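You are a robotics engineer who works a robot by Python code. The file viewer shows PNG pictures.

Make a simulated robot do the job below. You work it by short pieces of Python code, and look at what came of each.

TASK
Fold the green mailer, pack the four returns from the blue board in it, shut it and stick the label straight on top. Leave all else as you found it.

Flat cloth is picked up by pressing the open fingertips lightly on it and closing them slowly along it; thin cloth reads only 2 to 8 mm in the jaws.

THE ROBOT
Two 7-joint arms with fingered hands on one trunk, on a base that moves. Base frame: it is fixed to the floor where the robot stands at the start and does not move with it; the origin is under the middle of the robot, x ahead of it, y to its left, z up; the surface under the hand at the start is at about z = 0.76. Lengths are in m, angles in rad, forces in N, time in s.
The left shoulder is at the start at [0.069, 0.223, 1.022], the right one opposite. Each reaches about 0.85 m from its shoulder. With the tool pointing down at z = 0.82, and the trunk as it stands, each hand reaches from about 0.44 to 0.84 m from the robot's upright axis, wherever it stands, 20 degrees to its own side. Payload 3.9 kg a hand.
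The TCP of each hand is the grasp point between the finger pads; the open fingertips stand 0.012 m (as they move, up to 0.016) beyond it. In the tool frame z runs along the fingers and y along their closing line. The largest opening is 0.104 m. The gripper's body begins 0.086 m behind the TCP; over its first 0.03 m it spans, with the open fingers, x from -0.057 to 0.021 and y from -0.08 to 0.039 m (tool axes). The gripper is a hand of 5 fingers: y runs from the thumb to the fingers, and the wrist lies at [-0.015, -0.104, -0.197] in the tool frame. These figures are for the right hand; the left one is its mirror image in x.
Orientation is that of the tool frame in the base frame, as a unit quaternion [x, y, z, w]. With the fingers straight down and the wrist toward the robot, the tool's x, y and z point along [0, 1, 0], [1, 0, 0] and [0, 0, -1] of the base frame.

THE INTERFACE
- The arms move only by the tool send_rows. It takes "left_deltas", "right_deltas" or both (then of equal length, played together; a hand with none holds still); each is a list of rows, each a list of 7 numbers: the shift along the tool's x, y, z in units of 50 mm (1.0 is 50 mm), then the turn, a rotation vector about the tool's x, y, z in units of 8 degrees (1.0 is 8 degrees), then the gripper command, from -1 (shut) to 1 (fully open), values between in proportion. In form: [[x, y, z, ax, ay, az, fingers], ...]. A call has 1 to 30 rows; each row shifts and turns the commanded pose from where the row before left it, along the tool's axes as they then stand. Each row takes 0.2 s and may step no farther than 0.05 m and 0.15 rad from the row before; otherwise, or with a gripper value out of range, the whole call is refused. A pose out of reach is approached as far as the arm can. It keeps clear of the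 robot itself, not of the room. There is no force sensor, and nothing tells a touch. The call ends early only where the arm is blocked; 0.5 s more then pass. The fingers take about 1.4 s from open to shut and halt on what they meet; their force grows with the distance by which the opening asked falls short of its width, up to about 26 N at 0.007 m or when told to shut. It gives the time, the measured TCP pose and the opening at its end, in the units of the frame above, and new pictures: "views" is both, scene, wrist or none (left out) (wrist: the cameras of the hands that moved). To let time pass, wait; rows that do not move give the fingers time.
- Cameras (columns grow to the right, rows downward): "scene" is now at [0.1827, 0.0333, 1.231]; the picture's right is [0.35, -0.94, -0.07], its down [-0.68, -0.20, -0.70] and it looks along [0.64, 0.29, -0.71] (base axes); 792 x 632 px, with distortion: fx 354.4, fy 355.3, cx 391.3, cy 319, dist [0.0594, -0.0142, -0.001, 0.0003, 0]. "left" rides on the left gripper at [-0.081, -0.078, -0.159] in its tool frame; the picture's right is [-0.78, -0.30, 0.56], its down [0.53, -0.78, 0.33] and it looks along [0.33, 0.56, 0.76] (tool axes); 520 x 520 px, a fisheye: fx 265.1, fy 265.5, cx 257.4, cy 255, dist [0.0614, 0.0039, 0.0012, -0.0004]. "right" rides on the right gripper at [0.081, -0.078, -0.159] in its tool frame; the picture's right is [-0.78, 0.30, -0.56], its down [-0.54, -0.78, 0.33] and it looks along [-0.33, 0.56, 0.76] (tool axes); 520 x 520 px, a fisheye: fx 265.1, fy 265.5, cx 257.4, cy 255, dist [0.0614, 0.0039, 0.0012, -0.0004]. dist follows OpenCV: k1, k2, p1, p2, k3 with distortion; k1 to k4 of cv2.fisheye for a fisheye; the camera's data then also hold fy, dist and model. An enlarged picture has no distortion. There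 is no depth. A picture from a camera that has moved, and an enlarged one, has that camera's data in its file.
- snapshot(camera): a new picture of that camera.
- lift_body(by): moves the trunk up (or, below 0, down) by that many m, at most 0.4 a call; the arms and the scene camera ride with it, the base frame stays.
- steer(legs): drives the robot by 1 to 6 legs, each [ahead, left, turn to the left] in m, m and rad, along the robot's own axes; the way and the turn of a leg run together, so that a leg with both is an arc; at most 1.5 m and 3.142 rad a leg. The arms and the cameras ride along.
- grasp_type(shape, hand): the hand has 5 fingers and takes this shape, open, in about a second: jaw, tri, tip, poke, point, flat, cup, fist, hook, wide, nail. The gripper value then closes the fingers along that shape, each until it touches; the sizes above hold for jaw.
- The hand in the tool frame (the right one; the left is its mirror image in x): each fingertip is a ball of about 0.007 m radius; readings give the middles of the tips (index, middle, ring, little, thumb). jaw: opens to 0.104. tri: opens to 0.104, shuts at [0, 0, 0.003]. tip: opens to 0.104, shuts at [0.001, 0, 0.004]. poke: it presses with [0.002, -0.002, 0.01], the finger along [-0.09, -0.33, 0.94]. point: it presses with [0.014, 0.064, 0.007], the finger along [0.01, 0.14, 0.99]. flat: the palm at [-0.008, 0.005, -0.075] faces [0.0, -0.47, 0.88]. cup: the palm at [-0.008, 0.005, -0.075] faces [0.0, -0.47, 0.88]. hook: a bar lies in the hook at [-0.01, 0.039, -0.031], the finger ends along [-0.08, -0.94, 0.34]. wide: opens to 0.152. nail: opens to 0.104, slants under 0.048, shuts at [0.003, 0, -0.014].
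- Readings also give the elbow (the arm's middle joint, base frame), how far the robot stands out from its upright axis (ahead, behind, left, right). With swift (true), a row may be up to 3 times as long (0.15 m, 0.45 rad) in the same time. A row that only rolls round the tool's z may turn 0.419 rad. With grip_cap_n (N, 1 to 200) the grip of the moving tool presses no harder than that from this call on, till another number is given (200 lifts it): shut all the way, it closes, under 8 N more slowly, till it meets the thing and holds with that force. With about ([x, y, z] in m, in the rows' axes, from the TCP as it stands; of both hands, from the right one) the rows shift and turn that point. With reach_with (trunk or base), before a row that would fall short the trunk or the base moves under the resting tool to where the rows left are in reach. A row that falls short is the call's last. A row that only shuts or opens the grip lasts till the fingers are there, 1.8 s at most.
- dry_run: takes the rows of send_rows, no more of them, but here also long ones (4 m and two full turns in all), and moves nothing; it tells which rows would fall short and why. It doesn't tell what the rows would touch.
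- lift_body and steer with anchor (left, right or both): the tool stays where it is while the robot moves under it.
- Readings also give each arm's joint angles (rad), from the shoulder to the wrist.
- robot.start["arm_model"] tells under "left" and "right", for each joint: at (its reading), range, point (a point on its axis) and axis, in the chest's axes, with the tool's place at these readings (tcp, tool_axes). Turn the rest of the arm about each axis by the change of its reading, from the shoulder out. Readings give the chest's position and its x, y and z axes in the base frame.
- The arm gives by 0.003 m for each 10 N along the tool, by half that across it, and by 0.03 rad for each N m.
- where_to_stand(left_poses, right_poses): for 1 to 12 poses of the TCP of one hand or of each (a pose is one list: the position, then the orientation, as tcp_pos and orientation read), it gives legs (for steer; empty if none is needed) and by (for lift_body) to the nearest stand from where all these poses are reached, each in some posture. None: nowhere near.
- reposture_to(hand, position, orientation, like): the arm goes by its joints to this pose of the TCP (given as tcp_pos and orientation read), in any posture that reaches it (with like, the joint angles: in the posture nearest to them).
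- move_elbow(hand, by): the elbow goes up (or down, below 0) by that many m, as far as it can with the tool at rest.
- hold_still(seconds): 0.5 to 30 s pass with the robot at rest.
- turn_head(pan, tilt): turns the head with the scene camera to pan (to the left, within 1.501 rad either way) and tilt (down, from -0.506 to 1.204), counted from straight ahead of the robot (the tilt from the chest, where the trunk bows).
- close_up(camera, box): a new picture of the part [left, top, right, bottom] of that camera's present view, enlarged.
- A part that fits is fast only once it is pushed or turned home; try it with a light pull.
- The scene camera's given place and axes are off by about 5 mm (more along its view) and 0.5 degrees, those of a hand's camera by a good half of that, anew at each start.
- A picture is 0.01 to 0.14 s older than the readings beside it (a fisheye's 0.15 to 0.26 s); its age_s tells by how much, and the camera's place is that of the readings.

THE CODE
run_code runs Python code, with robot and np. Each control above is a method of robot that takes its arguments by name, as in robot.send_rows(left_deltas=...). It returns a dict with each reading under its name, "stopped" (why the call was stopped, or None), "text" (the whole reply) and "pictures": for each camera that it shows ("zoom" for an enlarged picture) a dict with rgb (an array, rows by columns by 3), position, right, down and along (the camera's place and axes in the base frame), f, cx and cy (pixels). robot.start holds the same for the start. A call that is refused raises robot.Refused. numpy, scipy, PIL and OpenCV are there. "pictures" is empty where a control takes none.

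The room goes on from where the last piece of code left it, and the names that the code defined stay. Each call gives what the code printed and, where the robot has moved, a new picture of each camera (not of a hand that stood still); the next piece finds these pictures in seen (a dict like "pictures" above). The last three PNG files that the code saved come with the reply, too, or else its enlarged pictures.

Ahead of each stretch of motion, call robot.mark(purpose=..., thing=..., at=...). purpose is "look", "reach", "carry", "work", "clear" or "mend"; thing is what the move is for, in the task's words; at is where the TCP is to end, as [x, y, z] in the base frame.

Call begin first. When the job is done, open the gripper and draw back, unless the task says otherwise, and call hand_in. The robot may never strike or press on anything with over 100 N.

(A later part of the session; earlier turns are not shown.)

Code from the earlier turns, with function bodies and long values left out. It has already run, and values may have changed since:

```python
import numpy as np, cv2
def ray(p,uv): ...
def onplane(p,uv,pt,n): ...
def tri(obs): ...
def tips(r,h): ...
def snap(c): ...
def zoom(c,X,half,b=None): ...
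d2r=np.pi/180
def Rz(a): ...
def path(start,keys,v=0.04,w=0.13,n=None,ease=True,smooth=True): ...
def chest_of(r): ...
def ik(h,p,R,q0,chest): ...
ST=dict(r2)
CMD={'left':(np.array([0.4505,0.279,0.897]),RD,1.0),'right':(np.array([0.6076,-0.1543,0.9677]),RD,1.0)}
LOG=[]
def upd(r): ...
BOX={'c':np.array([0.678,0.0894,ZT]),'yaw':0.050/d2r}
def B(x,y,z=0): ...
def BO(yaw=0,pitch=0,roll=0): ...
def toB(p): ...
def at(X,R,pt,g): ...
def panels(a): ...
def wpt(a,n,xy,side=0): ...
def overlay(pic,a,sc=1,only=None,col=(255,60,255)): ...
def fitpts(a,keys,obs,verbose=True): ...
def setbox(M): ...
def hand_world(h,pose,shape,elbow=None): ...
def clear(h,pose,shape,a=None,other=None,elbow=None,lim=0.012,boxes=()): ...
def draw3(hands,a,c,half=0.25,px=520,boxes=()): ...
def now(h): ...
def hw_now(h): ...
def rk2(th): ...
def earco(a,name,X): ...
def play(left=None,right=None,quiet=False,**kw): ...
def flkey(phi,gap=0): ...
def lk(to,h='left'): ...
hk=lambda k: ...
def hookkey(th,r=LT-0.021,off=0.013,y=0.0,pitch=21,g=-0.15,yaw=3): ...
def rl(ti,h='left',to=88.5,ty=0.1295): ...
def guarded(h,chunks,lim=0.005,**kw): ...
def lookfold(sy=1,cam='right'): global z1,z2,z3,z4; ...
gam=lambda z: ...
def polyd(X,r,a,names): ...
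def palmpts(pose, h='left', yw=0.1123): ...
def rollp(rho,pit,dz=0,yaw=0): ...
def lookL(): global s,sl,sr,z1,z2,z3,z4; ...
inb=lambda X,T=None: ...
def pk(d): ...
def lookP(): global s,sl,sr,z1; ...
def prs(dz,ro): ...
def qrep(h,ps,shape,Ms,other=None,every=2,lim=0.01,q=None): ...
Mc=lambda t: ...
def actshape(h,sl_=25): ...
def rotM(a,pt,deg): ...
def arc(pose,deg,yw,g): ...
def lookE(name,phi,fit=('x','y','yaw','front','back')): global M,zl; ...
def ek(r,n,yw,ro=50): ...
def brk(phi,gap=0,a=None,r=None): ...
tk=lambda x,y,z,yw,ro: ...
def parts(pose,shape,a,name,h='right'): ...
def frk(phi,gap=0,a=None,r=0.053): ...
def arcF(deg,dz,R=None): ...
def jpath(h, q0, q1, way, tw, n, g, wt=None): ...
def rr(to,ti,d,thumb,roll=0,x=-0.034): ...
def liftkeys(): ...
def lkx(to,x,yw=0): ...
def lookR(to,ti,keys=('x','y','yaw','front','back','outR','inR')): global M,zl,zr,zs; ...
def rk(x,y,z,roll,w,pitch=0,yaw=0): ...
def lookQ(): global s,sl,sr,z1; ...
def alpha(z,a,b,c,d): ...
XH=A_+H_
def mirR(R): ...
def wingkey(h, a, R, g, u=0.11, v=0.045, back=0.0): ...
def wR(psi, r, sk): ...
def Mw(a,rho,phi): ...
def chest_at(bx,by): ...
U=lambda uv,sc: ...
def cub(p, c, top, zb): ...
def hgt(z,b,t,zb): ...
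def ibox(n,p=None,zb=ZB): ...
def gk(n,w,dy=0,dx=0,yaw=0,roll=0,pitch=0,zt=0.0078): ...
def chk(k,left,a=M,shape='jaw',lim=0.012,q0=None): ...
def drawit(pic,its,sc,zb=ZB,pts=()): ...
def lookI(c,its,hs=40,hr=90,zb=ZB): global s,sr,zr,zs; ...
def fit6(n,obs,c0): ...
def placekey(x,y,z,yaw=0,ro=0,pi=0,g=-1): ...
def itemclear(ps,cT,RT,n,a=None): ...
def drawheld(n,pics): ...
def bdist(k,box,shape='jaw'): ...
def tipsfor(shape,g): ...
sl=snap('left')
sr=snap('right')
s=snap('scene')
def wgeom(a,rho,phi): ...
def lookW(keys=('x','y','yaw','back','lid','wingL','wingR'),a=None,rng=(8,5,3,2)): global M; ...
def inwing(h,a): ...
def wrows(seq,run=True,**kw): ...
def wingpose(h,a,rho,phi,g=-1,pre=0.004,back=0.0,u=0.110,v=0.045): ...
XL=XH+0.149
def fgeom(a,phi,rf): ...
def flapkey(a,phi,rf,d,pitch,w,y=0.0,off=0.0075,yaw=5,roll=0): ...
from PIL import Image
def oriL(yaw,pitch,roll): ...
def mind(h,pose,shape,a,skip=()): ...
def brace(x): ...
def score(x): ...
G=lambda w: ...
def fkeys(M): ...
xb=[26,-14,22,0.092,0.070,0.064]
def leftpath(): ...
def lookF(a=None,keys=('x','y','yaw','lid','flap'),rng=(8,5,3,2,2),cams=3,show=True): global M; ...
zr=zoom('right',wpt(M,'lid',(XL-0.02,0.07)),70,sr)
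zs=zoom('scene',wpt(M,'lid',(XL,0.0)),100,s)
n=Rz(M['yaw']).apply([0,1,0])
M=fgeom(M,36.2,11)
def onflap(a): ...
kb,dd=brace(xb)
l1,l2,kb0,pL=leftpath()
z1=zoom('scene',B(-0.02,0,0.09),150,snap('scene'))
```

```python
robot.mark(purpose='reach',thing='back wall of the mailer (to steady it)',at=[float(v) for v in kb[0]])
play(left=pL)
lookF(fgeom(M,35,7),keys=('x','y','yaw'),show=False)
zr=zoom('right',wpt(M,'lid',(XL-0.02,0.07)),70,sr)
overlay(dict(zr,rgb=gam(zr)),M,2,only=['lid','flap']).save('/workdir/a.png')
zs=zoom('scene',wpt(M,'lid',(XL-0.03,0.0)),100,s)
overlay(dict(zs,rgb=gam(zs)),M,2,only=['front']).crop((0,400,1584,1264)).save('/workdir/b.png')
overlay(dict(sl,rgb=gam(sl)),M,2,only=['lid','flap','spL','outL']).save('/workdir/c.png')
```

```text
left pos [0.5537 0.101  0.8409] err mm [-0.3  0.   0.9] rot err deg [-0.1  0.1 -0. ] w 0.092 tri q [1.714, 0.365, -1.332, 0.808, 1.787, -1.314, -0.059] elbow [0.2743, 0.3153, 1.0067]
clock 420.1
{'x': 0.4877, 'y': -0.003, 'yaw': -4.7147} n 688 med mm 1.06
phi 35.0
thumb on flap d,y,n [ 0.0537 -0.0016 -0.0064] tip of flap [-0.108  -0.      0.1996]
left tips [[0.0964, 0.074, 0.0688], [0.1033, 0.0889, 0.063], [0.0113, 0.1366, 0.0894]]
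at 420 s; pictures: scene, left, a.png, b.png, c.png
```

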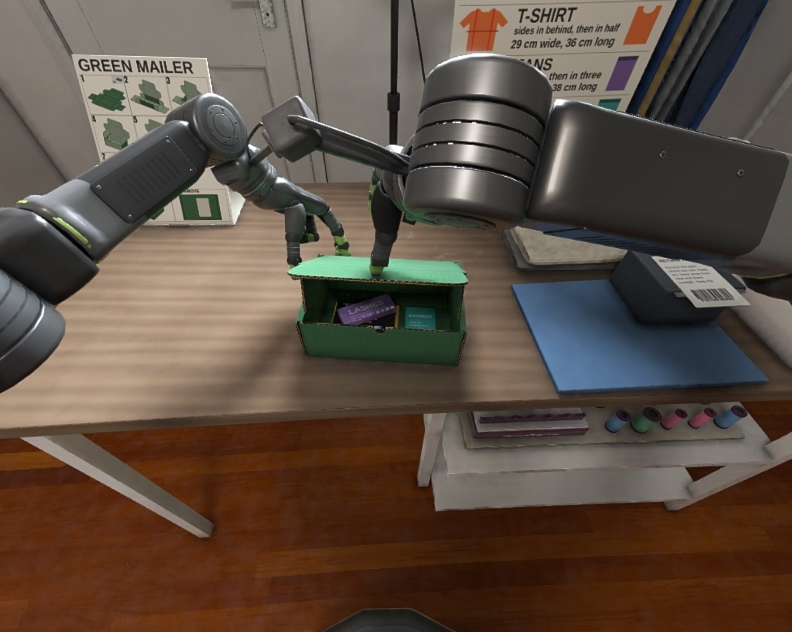

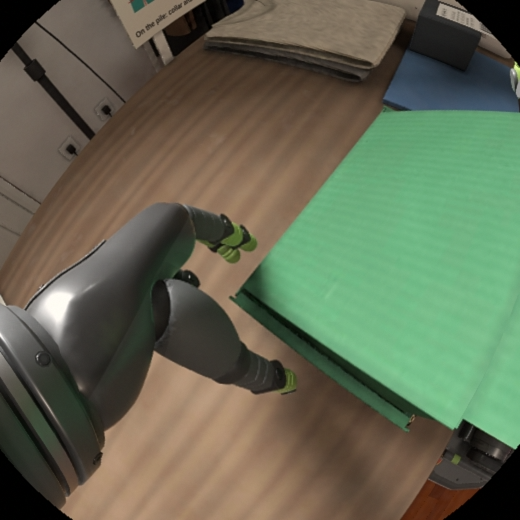

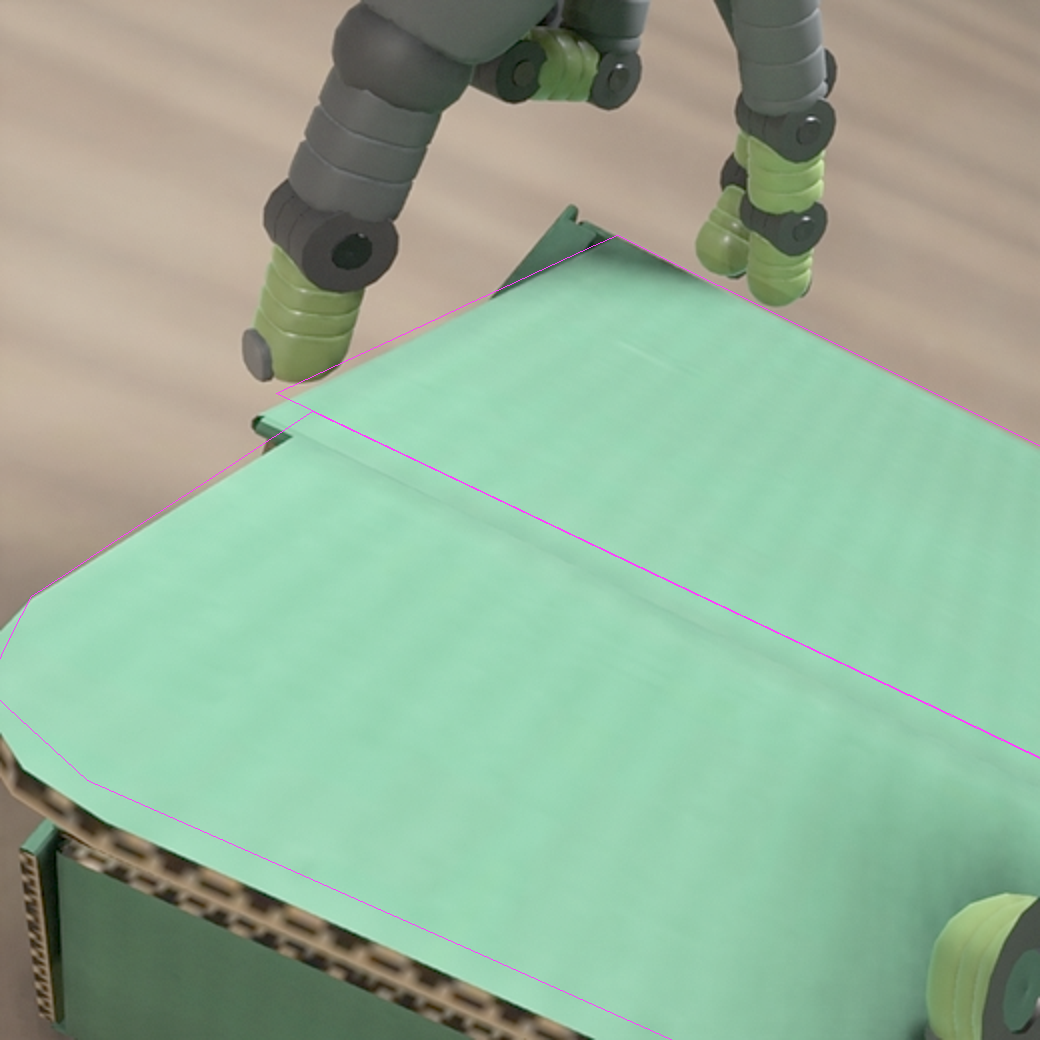

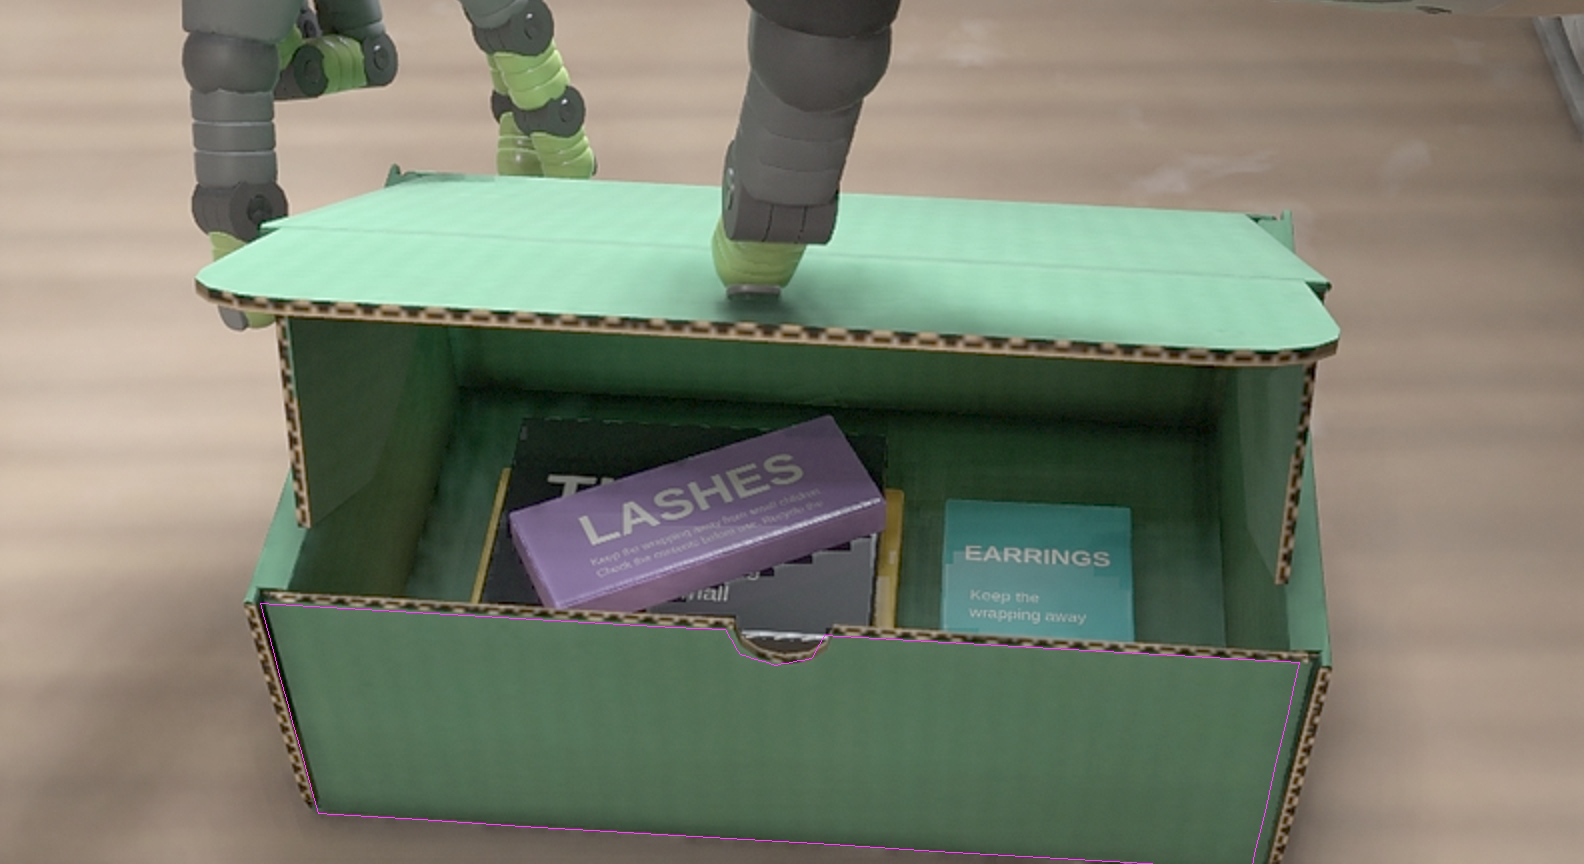

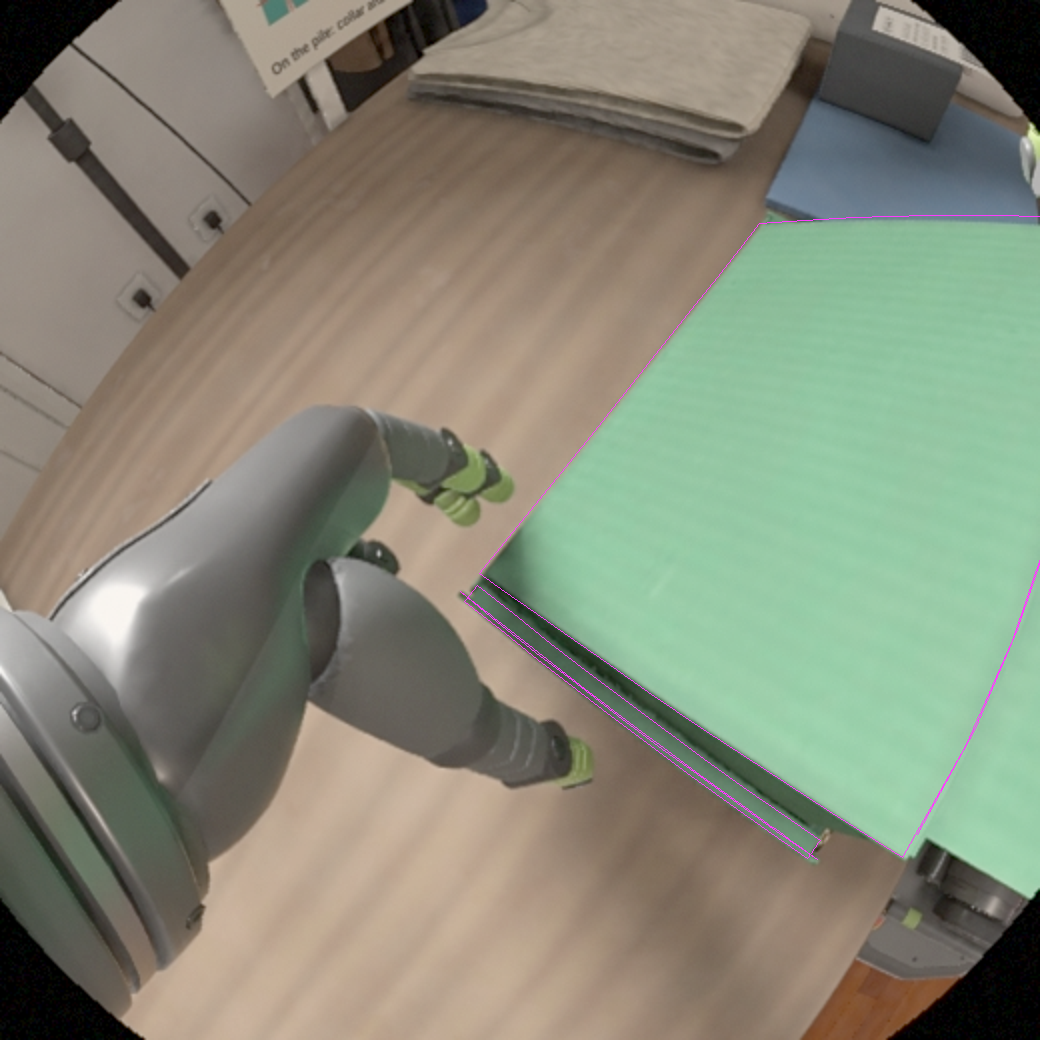

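```python
P_={}
for nm,o in {'lid corner L':[(zr,U((260,416),2)),(zs,U((263,625),2)),(sl,U((905,857),2))],'flap root L':[(zr,U((294,436),2)),(zs,U((282,629),2)),(sl,U((925,838),2))],'out top back L':[(zr,U((572,205),2)),(zs,U((394,565),2)),(sl,U((460,596),2))],'flap tip L':[(zr,U((2,630),2)),(zs,U((201,670),2))]}.items():
    X,e=tri(o);print(nm,toB(X).round(4),e);P_[nm]=toB(X)
    if len(o)>2: print('   r+l',toB(tri([o[0],o[2]])[0]).round(4),'  s+r',toB(tri(o[:2])[0]).round(4))
v=P_['flap tip L']-P_['flap root L'];print('flap dir',np.arctan2(v[2],-v[0])/d2r)
v=P_['lid corner L']-[0.0762,0,0.0825];print('lid dir',np.arctan2(v[2],-v[0])/d2r,np.hypot(v[0],v[2]))
for r_ in LOG[-6:]: print(r_['clock'],r_['right_tcp_pos'],r_['right_fingertips'][4],r_['chest position'])
print(CMD['right'][0])
```

```text
lid corner L [-0.0482  0.1064  0.1645] [0.0011, 0.0011, 0.0001]
   r+l [-0.0484  0.1069  0.1642]   s+r [-0.0496  0.1057  0.1661]
flap root L [-0.0493  0.1016  0.165 ] [0.0006, 0.0006, 0.0001]
   r+l [-0.0494  0.1019  0.1651]   s+r [-0.0496  0.1015  0.1653]
out top back L [0.076  0.1173 0.0832] [0.0009, 0.0013, 0.0004]
   r+l [0.0755 0.1178 0.0839]   s+r [0.0766 0.1173 0.0828]
flap tip L [-0.0979  0.0992  0.1958] [0.0009, 0.0009]
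flap dir 32.33051639209492
lid dir 33.393475327729455 0.14895447190431757
405.9 [0.4506, -0.1122, 0.8739] [-0.0002, -0.0105, 0.003] [-0.0766, -0.0061, 1.0294]
407.8 [0.4503, -0.1095, 0.8733] [-0.0002, -0.0213, 0.0031] [-0.0768, -0.0061, 1.0294]
412.3 [0.4687, 0.006, 0.9987] [0.0003, -0.0447, 0.0024] [-0.0767, -0.0043, 1.0277]
413.8 [0.4409, 0.0005, 0.975] [0.0004, -0.0447, 0.0026] [-0.0768, -0.0046, 1.0277]
415.5 [0.4411, -0.0011, 0.9727] [0.0003, -0.0452, 0.004] [-0.0767, -0.0045, 1.0277]
420.1 [0.4411, -0.0011, 0.9727] [0.0011, -0.0464, 0.0038] [-0.0768, -0.0051, 1.0307]
[0.4402 0.0002 0.973 ]
at 420 s; pictures: none, as the robot has not moved
```

```python
def line_xz(obs,a=None):
    A=[];b=[];Rb=Rz(-BOX['yaw'])
    for p,uv in obs:
        o=toB(np.array(p['position']));v=Rb.apply(ray(p,uv)[0]);n=np.array([v[2],-v[0]]);n/=np.linalg.norm(n);A.append(n);b.append(n@o[[0,2]])
    x=np.linalg.lstsq(np.array(A),np.array(b),rcond=None)[0];return x,((np.array(A)@x-b)*1000).round(1)
tipx=line_xz([(zs,U((400,701),2)),(zs,U((700,720),2)),(zs,U((1100,741),2)),(zr,U((110,822),2)),(zr,U((300,908),2)),(zr,U((550,1022),2))]);print(tipx)
crx=line_xz([(zs,U((300,630),2)),(zs,U((600,643),2)),(zs,U((1200,674),2)),(zr,U((300,437),2)),(zr,U((600,582),2)),(sl,U((925,838),2)),(sl,U((1000,690),2))]);print(crx)
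hx=line_xz([(zs,U((500,577),2)),(zs,U((1100,608),2)),(zr,U((700,280),2)),(zr,U((1000,428),2)),(sl,U((550,492),2)),(sl,U((700,304),2))]);print(hx)
v=tipx[0]-crx[0];print('flap',np.hypot(*v),np.arctan2(v[1],-v[0])/d2r);v=crx[0]-hx[0];print('lid',np.hypot(*v),np.arctan2(v[1],-v[0])/d2r)
print(toB(tips(ST,'right')).round(4))
zt=zoom('right',tips(ST,'right')[4],45,sr);zt2=zoom('scene',tips(ST,'right')[4],25,s)
Image.fromarray(gam(zt)).save('/workdir/a.png');Image.fromarray(gam(zt2)).save('/workdir/b.png')
```

```text
(array([-0.1114,  0.2022]), array([ 0.4, -0.2, -0.3,  0.2,  0. , -0.2]))
(array([-0.0492,  0.1651]), array([-0.1,  0.3,  0.1, -0. , -0.3, -0. ,  0.2]))
(array([0.0743, 0.0822]), array([ 0.2, -0.2, -0.2,  0.2,  0. , -0. ]))
flap 0.07239148622628035 30.841353065305942
lid 0.14877118544792295 33.84147457096337
[[-0.0041  0.0096  0.2227]
 [-0.0026 -0.0084  0.218 ]
 [-0.0642 -0.0413  0.2563]
 [-0.0656 -0.054   0.2606]
 [-0.0906 -0.0016  0.1977]]
at 420 s; pictures: a.png, b.png
```

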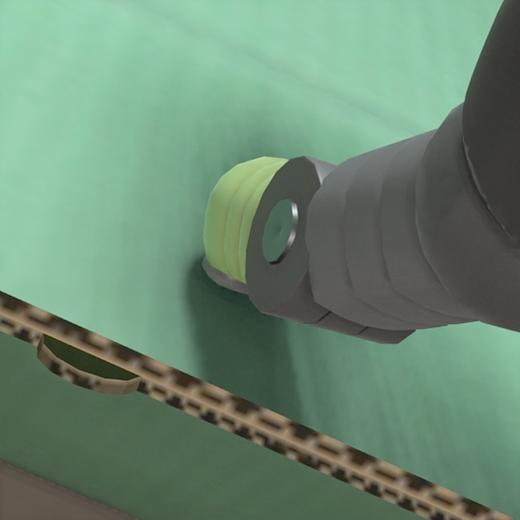

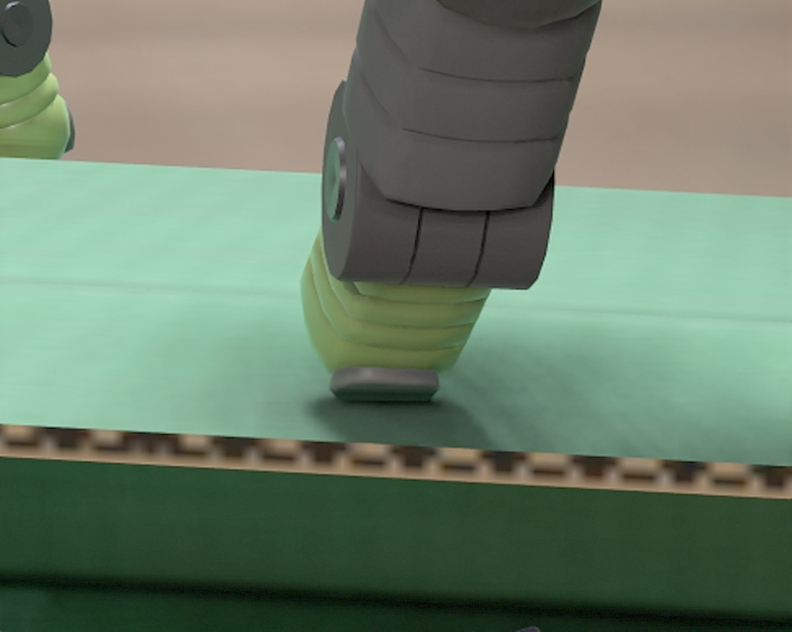

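```python
fw=line_xz([(zs,U((400,1005),2)),(zs,U((1100,1046),2)),(zr,U((60,852),2)),(zr,U((300,965),2))]);print('front wall top outer',fw)
M=fgeom(M,33.8,3);setbox(M)
print('model crease/tip/front',toB(wpt(M,'lid',(XL,0),-1)),toB(wpt(M,'flap',(XL+0.07,0),-1)),toB(wpt(M,'front',(-0.154,0.05),-1)))
HG=np.array([0.0735,0.081]);LL=0.1488;LF=0.0722;RB=0.0075
def chain(phi,rho):
    C=HG+LL*np.array([-np.cos(phi*d2r),np.sin(phi*d2r)]);al=(phi-rho)*d2r;t=np.array([-np.cos(al),np.sin(al)]);n=np.array([np.sin(al),np.cos(al)])
    return C,t,n,C+LF*t+0.0015*n
def ball(phi,rho,pitch,b0=55,ref=(31,8)):
    C,t,n,T=chain(phi,rho);rel=(ref[0]-(phi-rho))-(pitch-ref[1]);b=b0-rel
    return T+RB*(n*np.cos(b*d2r)+t*np.sin(b*d2r)) if b>0 else T+RB*n+t*RB*b*d2r
def thumbkey(S,pitch,roll=3,w=0.104,y=0.0,yaw=5):
    g=G(w);return at(B(S[0],y,S[1]),BO(yaw,pitch,roll),tipsfor('tri',g)[0][4],g)
xb=[26,-14,22,0.094,0.063,0.069];kb,dd=brace(xb);kb=(kb[0]+Rz(M['yaw']).apply([-0.002,0,0]),kb[1],kb[2])
for phi,rho,pitch in[(33.8,3,8),(33,25,9),(33,50,12),(33,75,17),(32.5,95,22),(31,114,27),(26.5,108,27)]:
    S=ball(phi,rho,pitch);k=thumbkey(S,pitch);q,e,er=ik('right',k[0],k[1],np.array(ST['right_joint angles']),chest_of(ST))
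    print(phi,rho,'S',S.round(4),'T',chain(phi,rho)[3].round(4),q.round(2),clear('right',k,'tri',fgeom(M,phi,rho),other=hand_world('left',kb,'tri'),lim=0.012),'||',clear('left',kb,'tri',fgeom(M,phi,rho),lim=0.008))
```

```text
front wall top outer (array([-0.0784,  0.0841]), array([ 0.1, -0.1,  0.5, -0.5]))
model crease/tip/front [-0.0478  0.      0.1641] [-0.108  0.     0.2  ] [-0.0766  0.05    0.08  ]
33.8 3 S [-0.1144  0.2089] T [-0.1114  0.202 ] [ 1.97  0.31 -1.35  1.8   1.03 -1.66  1.42] flap:t3 3 || back:i3 -0 | lid:i3 4,i2 7 | outL:t3 4 | spL:t3 3
33 25 S [-0.1258  0.1804] T [-0.1226  0.1736] [ 1.93  0.33 -1.39  1.88  0.97 -1.66  1.49] flap:t3 3 || back:i3 -0 | lid:i3 4,i2 7 | outL:t3 4 | spL:t3 3
33 50 S [-0.1243  0.149 ] T [-0.1208  0.1424] [ 1.88  0.34 -1.45  1.94  0.86 -1.64  1.56] flap:t3 2 || back:i3 -0 | lid:i3 4,i2 7 | outL:t3 4 | spL:t3 3
33 75 S [-0.1101  0.1212] T [-0.106   0.1148] [ 1.84  0.35 -1.52  1.97  0.71 -1.61  1.6 ] lid:r2 8,r3 8 | flap:t3 1,r3 7,r2 7 || back:i3 -0 | lid:i3 4,i2 7 | outL:t3 4 | spL:t3 3
32.5 95 S [-0.0918  0.1039] T [-0.0867  0.0976] [ 1.8   0.35 -1.57  1.97  0.57 -1.58  1.64] lid:r3 -3,r2 -3,l3 -0 | flap:r3 -2,r2 -2,l3 1 || back:i3 -0 | lid:i3 4,i2 7 | outL:t3 4 | spL:t3 3
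31 114 S [-0.0711  0.0923] T [-0.0643  0.0862] [ 1.78  0.35 -1.61  1.95  0.43 -1.55  1.66] front:t3 9 | lid:r3 1,l3 1,r2 1 | flap:t3 1,r3 2,l3 2 || back:i3 -0 | lid:i3 4,i2 7 | outL:t3 4 | spL:t3 3
26.5 108 S [-0.0785  0.0823] T [-0.0718  0.0762] [ 1.76  0.35 -1.63  1.97  0.41 -1.57  1.68] front:t3 3 | lid:r3 -1,r2 -1,l3 1 | flap:t3 1,r3 1,l3 2 || back:i3 -0 | lid:i3 4,i2 7 | outL:t3 4 | spL:t3 3
at 420 s; pictures: none, as the robot has not moved
```

```python
def thumbkey(S,pitch,roll=2,w=0.104,y=0.0,yaw=4):
    g=G(w);return at(B(S[0],y,S[1]),BO(yaw,pitch,roll),tipsfor('jaw',g)[0][4],g)
for phi,rho,pitch in[(33.8,3,8),(33,25,8),(33,50,9),(33,75,11),(33,95,14),(33,108,16),(32,116,18),(27.5,109,18)]:
    S=ball(phi,rho,pitch);k=thumbkey(S,pitch);q,e,er=ik('right',k[0],k[1],np.array(ST['right_joint angles']),chest_of(ST))
    print(phi,rho,'S',S.round(4),'T',chain(phi,rho)[3].round(4),q.round(2),clear('right',k,'jaw',fgeom(M,phi,rho),other=hand_world('left',kb,'tri'),lim=0.016))
draw3([hand_world('left',kb,'tri'),hand_world('right',k,'jaw')],fgeom(M,27.5,109),B(-0.02,0.05,0.12),0.22).save('/workdir/a.png')
```

```text
33.8 3 S [-0.1144  0.2089] T [-0.1114  0.202 ] [ 1.98  0.3  -1.36  1.79  1.03 -1.68  1.43] flap:t3 3
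33 25 S [-0.1256  0.1804] T [-0.1226  0.1736] [ 1.93  0.31 -1.4   1.86  0.99 -1.68  1.49] flap:t3 3
33 50 S [-0.1239  0.1492] T [-0.1208  0.1424] [ 1.88  0.32 -1.44  1.9   0.91 -1.65  1.53] flap:t3 2
33 75 S [-0.1095  0.1217] T [-0.106   0.1148] [ 1.84  0.33 -1.49  1.89  0.82 -1.6   1.55] lid:m3 7,i3 8,r3 11 | flap:t3 1
33 95 S [-0.0912  0.1062] T [-0.0865  0.099 ] [ 1.81  0.33 -1.53  1.87  0.73 -1.56  1.55] lid:m3 9,i3 9,r3 12 | flap:t3 1
33 108 S [-0.0772  0.1001] T [-0.0714  0.0927] [ 1.8   0.33 -1.55  1.85  0.68 -1.53  1.55] front:t3 15 | lid:m3 14,i3 14 | flap:t3 1
32 116 S [-0.0685  0.0955] T [-0.0617  0.0882] [ 1.79  0.33 -1.56  1.84  0.63 -1.51  1.56] front:t3 12 | flap:t3 1,t2 7
27.5 109 S [-0.0771  0.0858] T [-0.0706  0.0785] [ 1.78  0.34 -1.58  1.87  0.61 -1.53  1.59] front:t3 5 | lid:m3 10,i3 10,r3 13 | flap:t3 1
at 420 s; pictures: a.png
```

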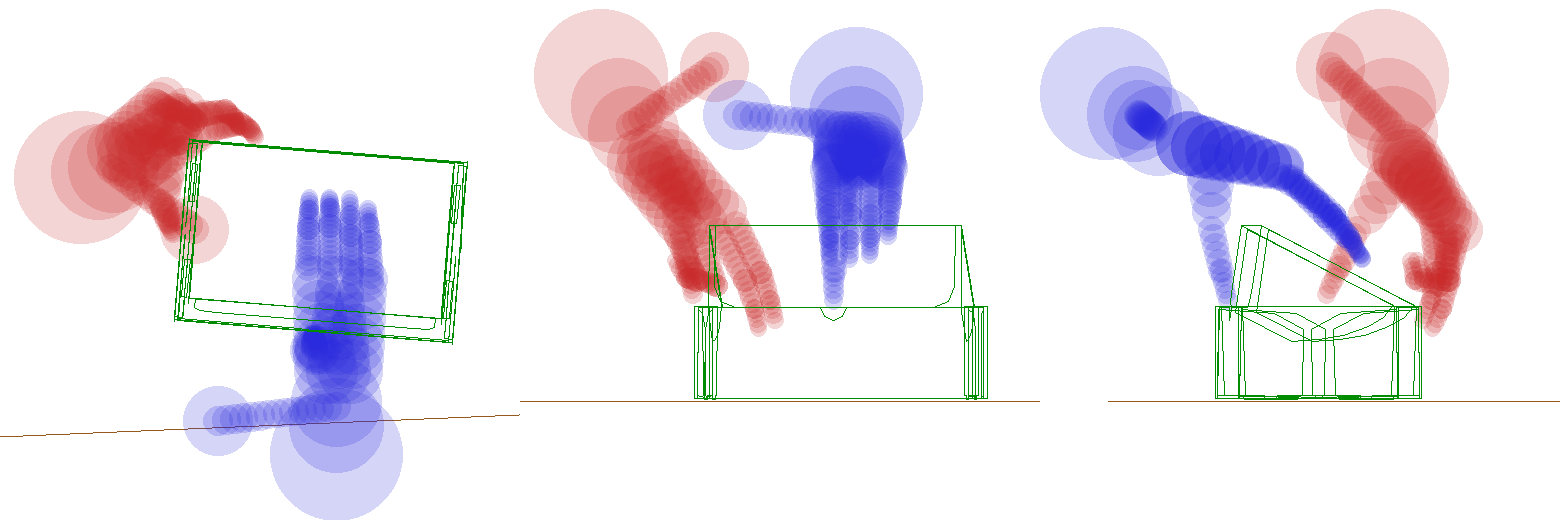

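```python
ks=[thumbkey((-0.0885,0.2035),14,roll=11,w=0.080,y=-0.001,yaw=5),thumbkey((-0.100,0.2135),11,roll=6,w=0.093),thumbkey((-0.1135,0.2185),8)]
pR=path(CMD['right'],ks,v=0.01,w=0.06);pL=path(CMD['left'],[kb],n=len(pR));print(len(pR))
for p in pR: print(clear('right',p,'tri',fgeom(M,33.8,0),other=hand_world('left',kb,'tri'),lim=0.012))
robot.mark(purpose='reach',thing='tip edge of the front flap',at=[float(v) for v in ks[-1][0]])
play(left=pL,right=pR)
r=upd(robot.grasp_type(shape='jaw',hand='right'));LOG.append(r);print(r['right_shape'],r['right_grip_width'],r['right_fingertips'])
def lookT(c=None):
    global s,sr,sl,zs,zr
    s=snap('scene');sr=snap('right');sl=snap('left')
    T=tips(ST,'right')[4];zs=zoom('scene',B(-0.06,0,0.13) if c is None else c,100,s);zr=zoom('right',T,110,sr)
    print('thumb',toB(T).round(4),'left',toB(tips(ST,'left'))[[0,1,4]].round(4).tolist())
    Image.fromarray(gam(zs)).resize((1584,1264),Image.BICUBIC).save('/workdir/a.png')
    Image.fromarray(gam(zr)).resize((1040,1040),Image.BICUBIC).save('/workdir/b.png')
    overlay(dict(sl,rgb=gam(sl)),M,2,only=['lid','spL']).save('/workdir/c.png')
lookT()
```

```text
6
flap:t3 -0
flap:t3 2
flap:t3 4
flap:t3 4
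flap:t3 6
flap:t3 8
left pos [0.5392 0.0922 0.8415] err mm [0.5 1.  0.3] rot err deg [-0.1  0.1  0.2] w 0.0941 tri q [1.705, 0.412, -1.335, 0.944, 1.77, -1.292, 0.031] elbow [0.2657, 0.3307, 1.0046]
right pos [0.4342 0.0062 0.9898] err mm [0.5 0.9 1. ] rot err deg [-0.   0.1  0.3] w 0.1006 tri q [2.012, 0.305, -1.363, 1.78, 1.058, -1.677, 1.417] elbow [0.2678, -0.307, 1.0973]
clock 421.7
jaw 0.0999 [[0.0056, 0.0589, 0.0037], [-0.0107, 0.0593, 0.0043], [-0.0268, 0.0526, 0.0018], [-0.0433, 0.048, -0.0146], [-0.0003, -0.0599, 0.0009]]
thumb [-0.1131  0.0002  0.2204] left [[0.0831, 0.0642, 0.0694], [0.0901, 0.0783, 0.0622], [-0.0042, 0.1266, 0.0913]]
at 423 s; pictures: scene, right, left, a.png, b.png, c.png
```

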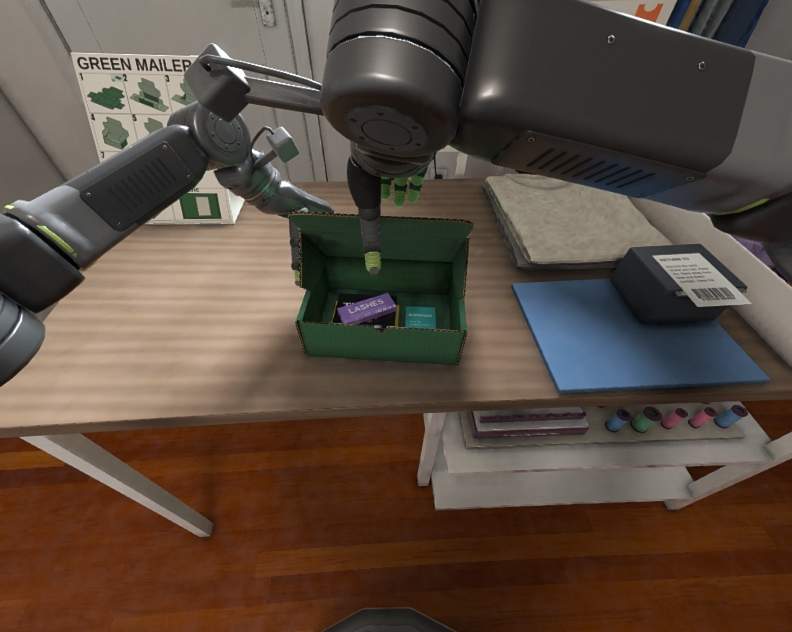

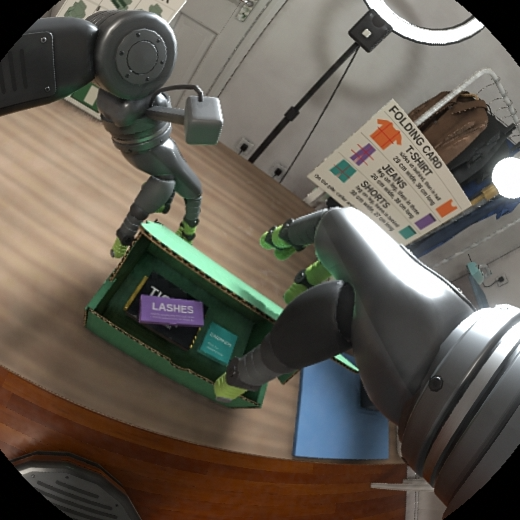

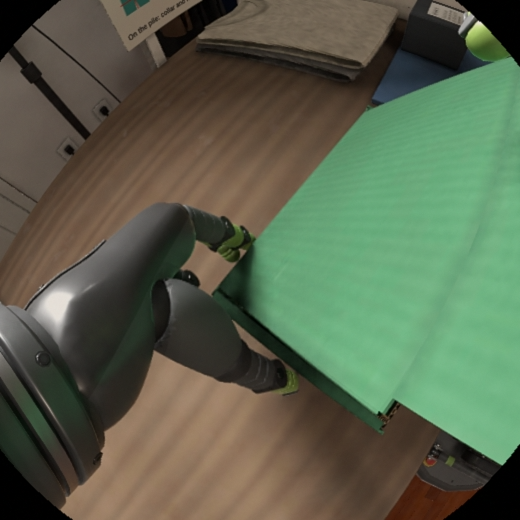

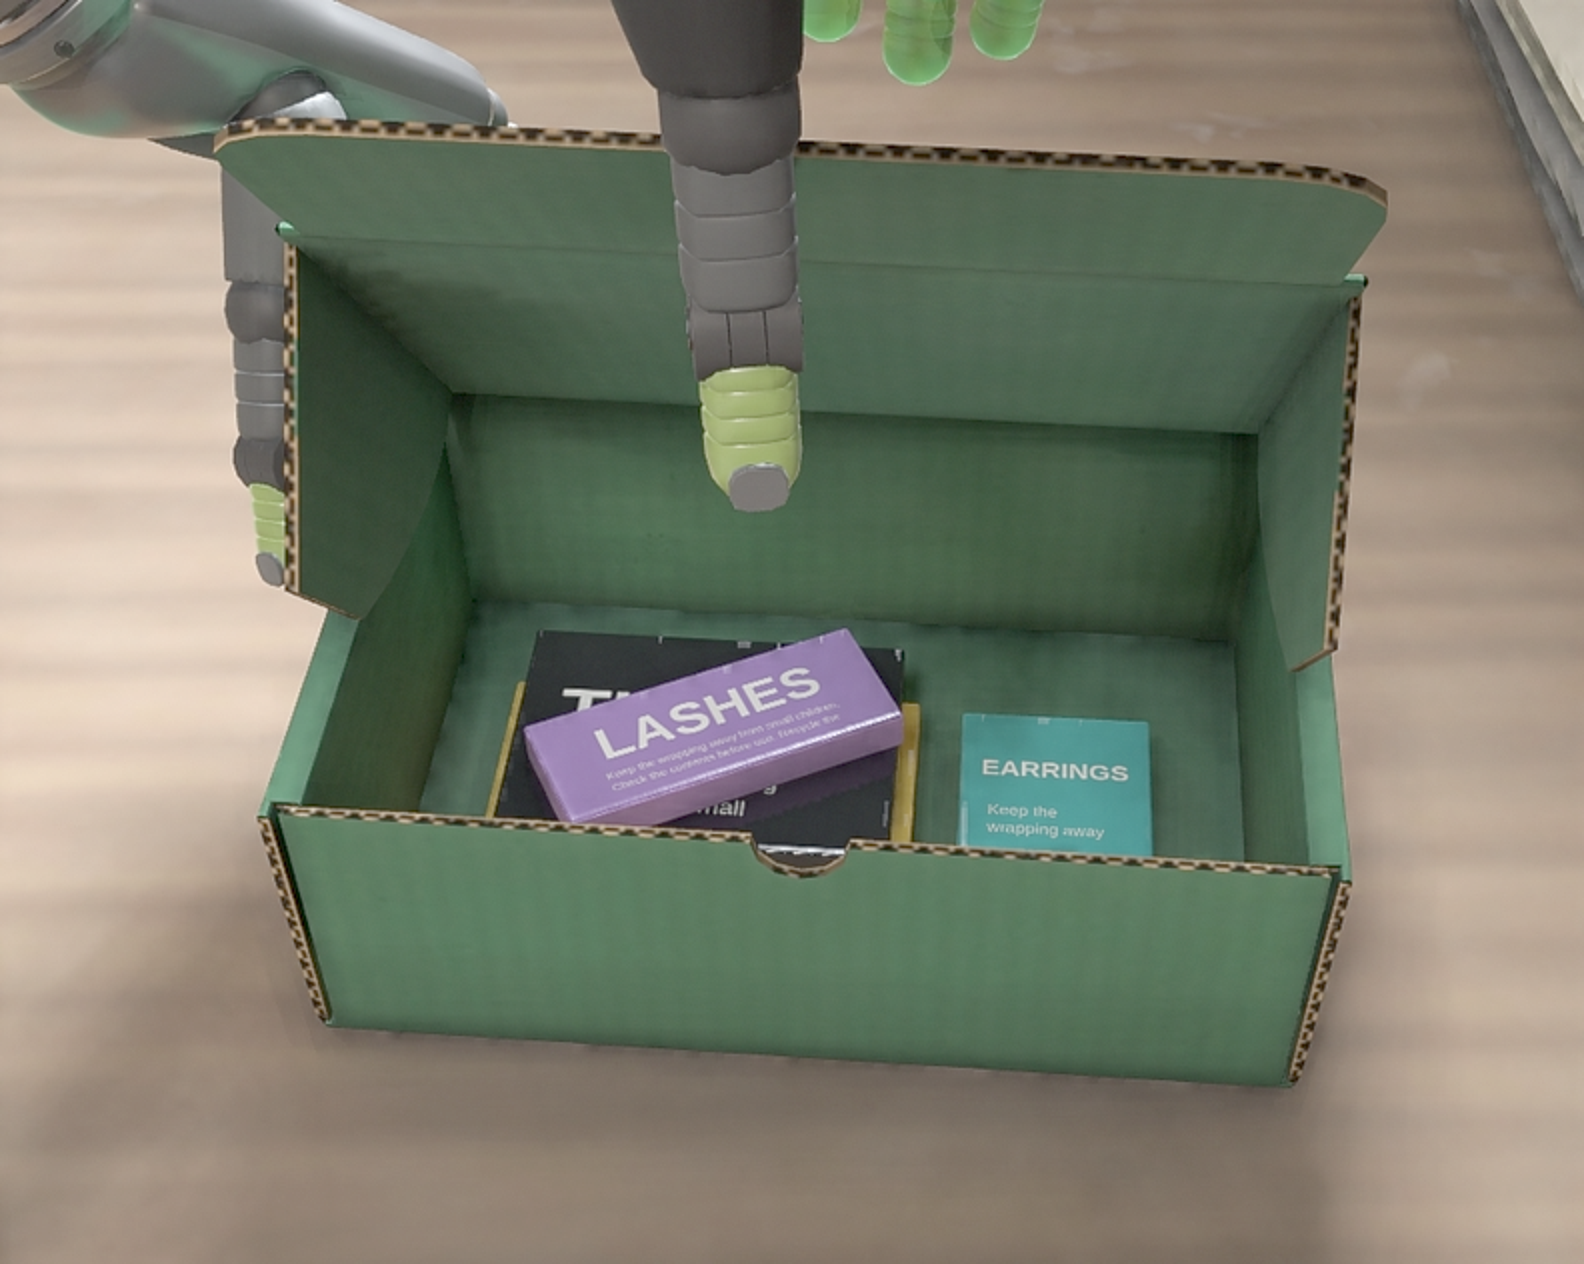

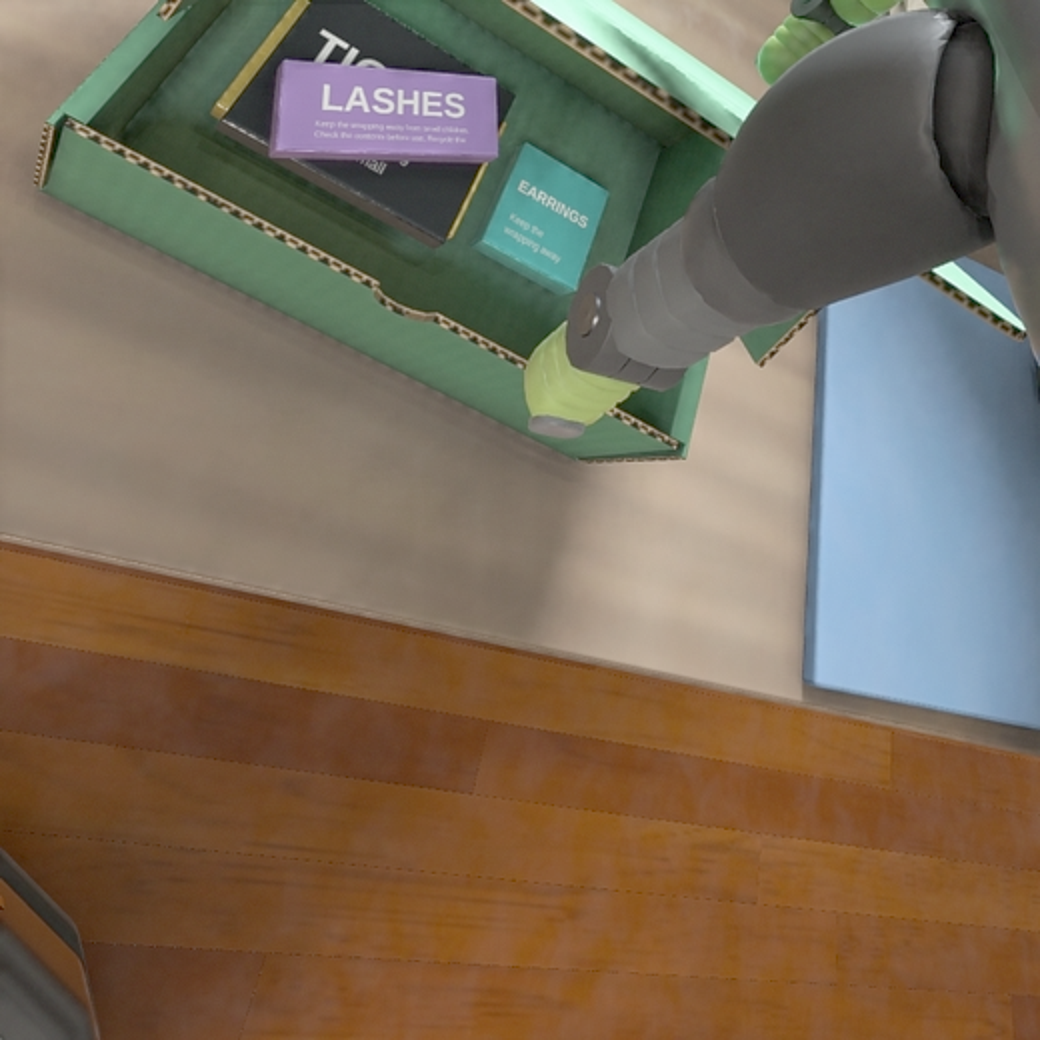

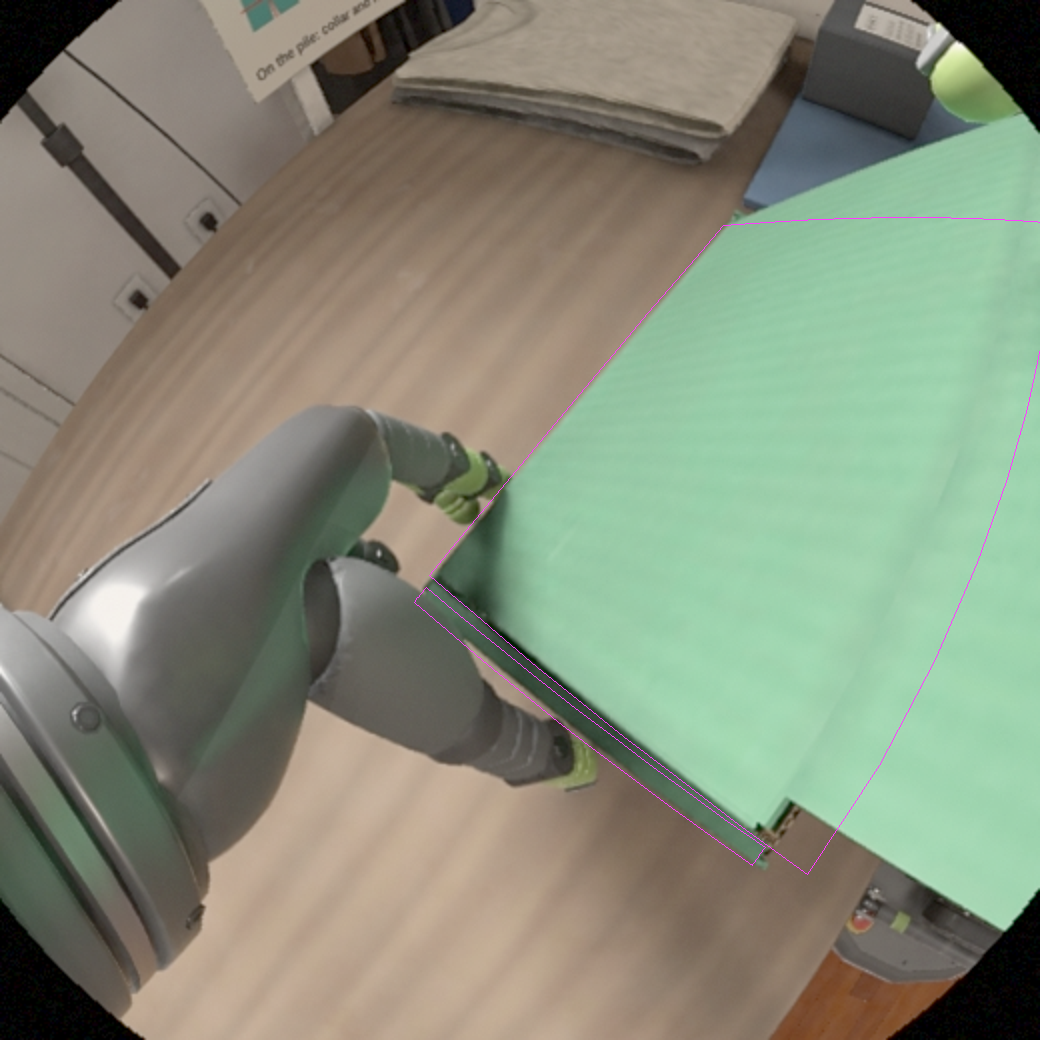

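```python
a=fgeom(M,50,0)
obs=[(zs,'lid',(XL,0.107),U((281,229),2)),(zs,'lid',(XL,-0.107),U((1364,281),2)),(zs,'wingL',(XH+0.119,0.174),U((293,594),2)),(zs,'wingL',(XH+0.066,0.174),U((360,618),2)),(zs,'wingR',(XH+0.119,-0.174),U((1330,653),2)),(zs,'wingR',(XH+0.066,-0.174),U((1292,669),2)),(sl,'lid',(XL,0.107),U((757,828),2)),(zs,'flap',(XL+0.052,0.102),U((219,148),2)),(zs,'flap',(XL+0.052,-0.102),U((1385,214),2))]
a=fitpts(a,['lid','flap','wingL','wingR'],obs);print('phi',180-a['back']-a['lid'])
for n_,sy in(('wingL',1),('wingR',-1)):
    print(n_,[toB(wpt(a,n_,(XH+u,sy*(0.107+v)),-1)).round(4).tolist() for u,v in((0.029,0.042),(0.046,0.055),(0.066,0.067),(0.119,0.067))])
print('tip',toB(wpt(a,'flap',(XL+0.072,0),-1)))
print(clear('right',now('right'),'jaw',a,lim=0.03),'|',clear('left',now('left'),'tri',a,lim=0.01))
z1=zoom('scene',wpt(a,'wingL',(XH+0.07,0.165)),35,s);z2=zoom('scene',wpt(a,'wingR',(XH+0.07,-0.165)),35,s)
Image.fromarray(np.hstack([gam(z1),gam(z2)])).save('/workdir/a.png')
z3=zoom('right',wpt(a,'wingL',(XH+0.07,0.165)),45,sr);z4=zoom('left',wpt(a,'wingL',(XH+0.06,0.165)),70,sl)
Image.fromarray(np.hstack([gam(z3),gam(z4)])).resize((1560,780)).save('/workdir/b.png')
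```

```text
{'lid': 39.1171, 'flap': -1.6559, 'wingL': 88.4672, 'wingR': 85.0742} res mm [-1.8  2.8 -2.8  2.3  0.2 -1.6 -0.1 -0.8 -0.1 -2.6  0.  -1.3 -3.2  1.  -1.4  1.2 -2.1 -1.4]
phi 49.8828663293379
wingL [[0.0244, 0.1096, 0.0751], [0.0035, 0.11, 0.0798], [-0.0186, 0.1103, 0.0873], [-0.0527, 0.1103, 0.1279]]
wingR [[0.0246, -0.1121, 0.0753], [0.0037, -0.1132, 0.0799], [-0.0183, -0.1142, 0.0875], [-0.0525, -0.1142, 0.1281]]
tip [-0.0645  0.      0.2512]
 | back:i3 0 | lid:i3 4,i2 7 | wingL:t3 8 | outL:t3 4 | spL:t3 4 | inL:t3 9
at 423 s; pictures: a.png, b.png
```

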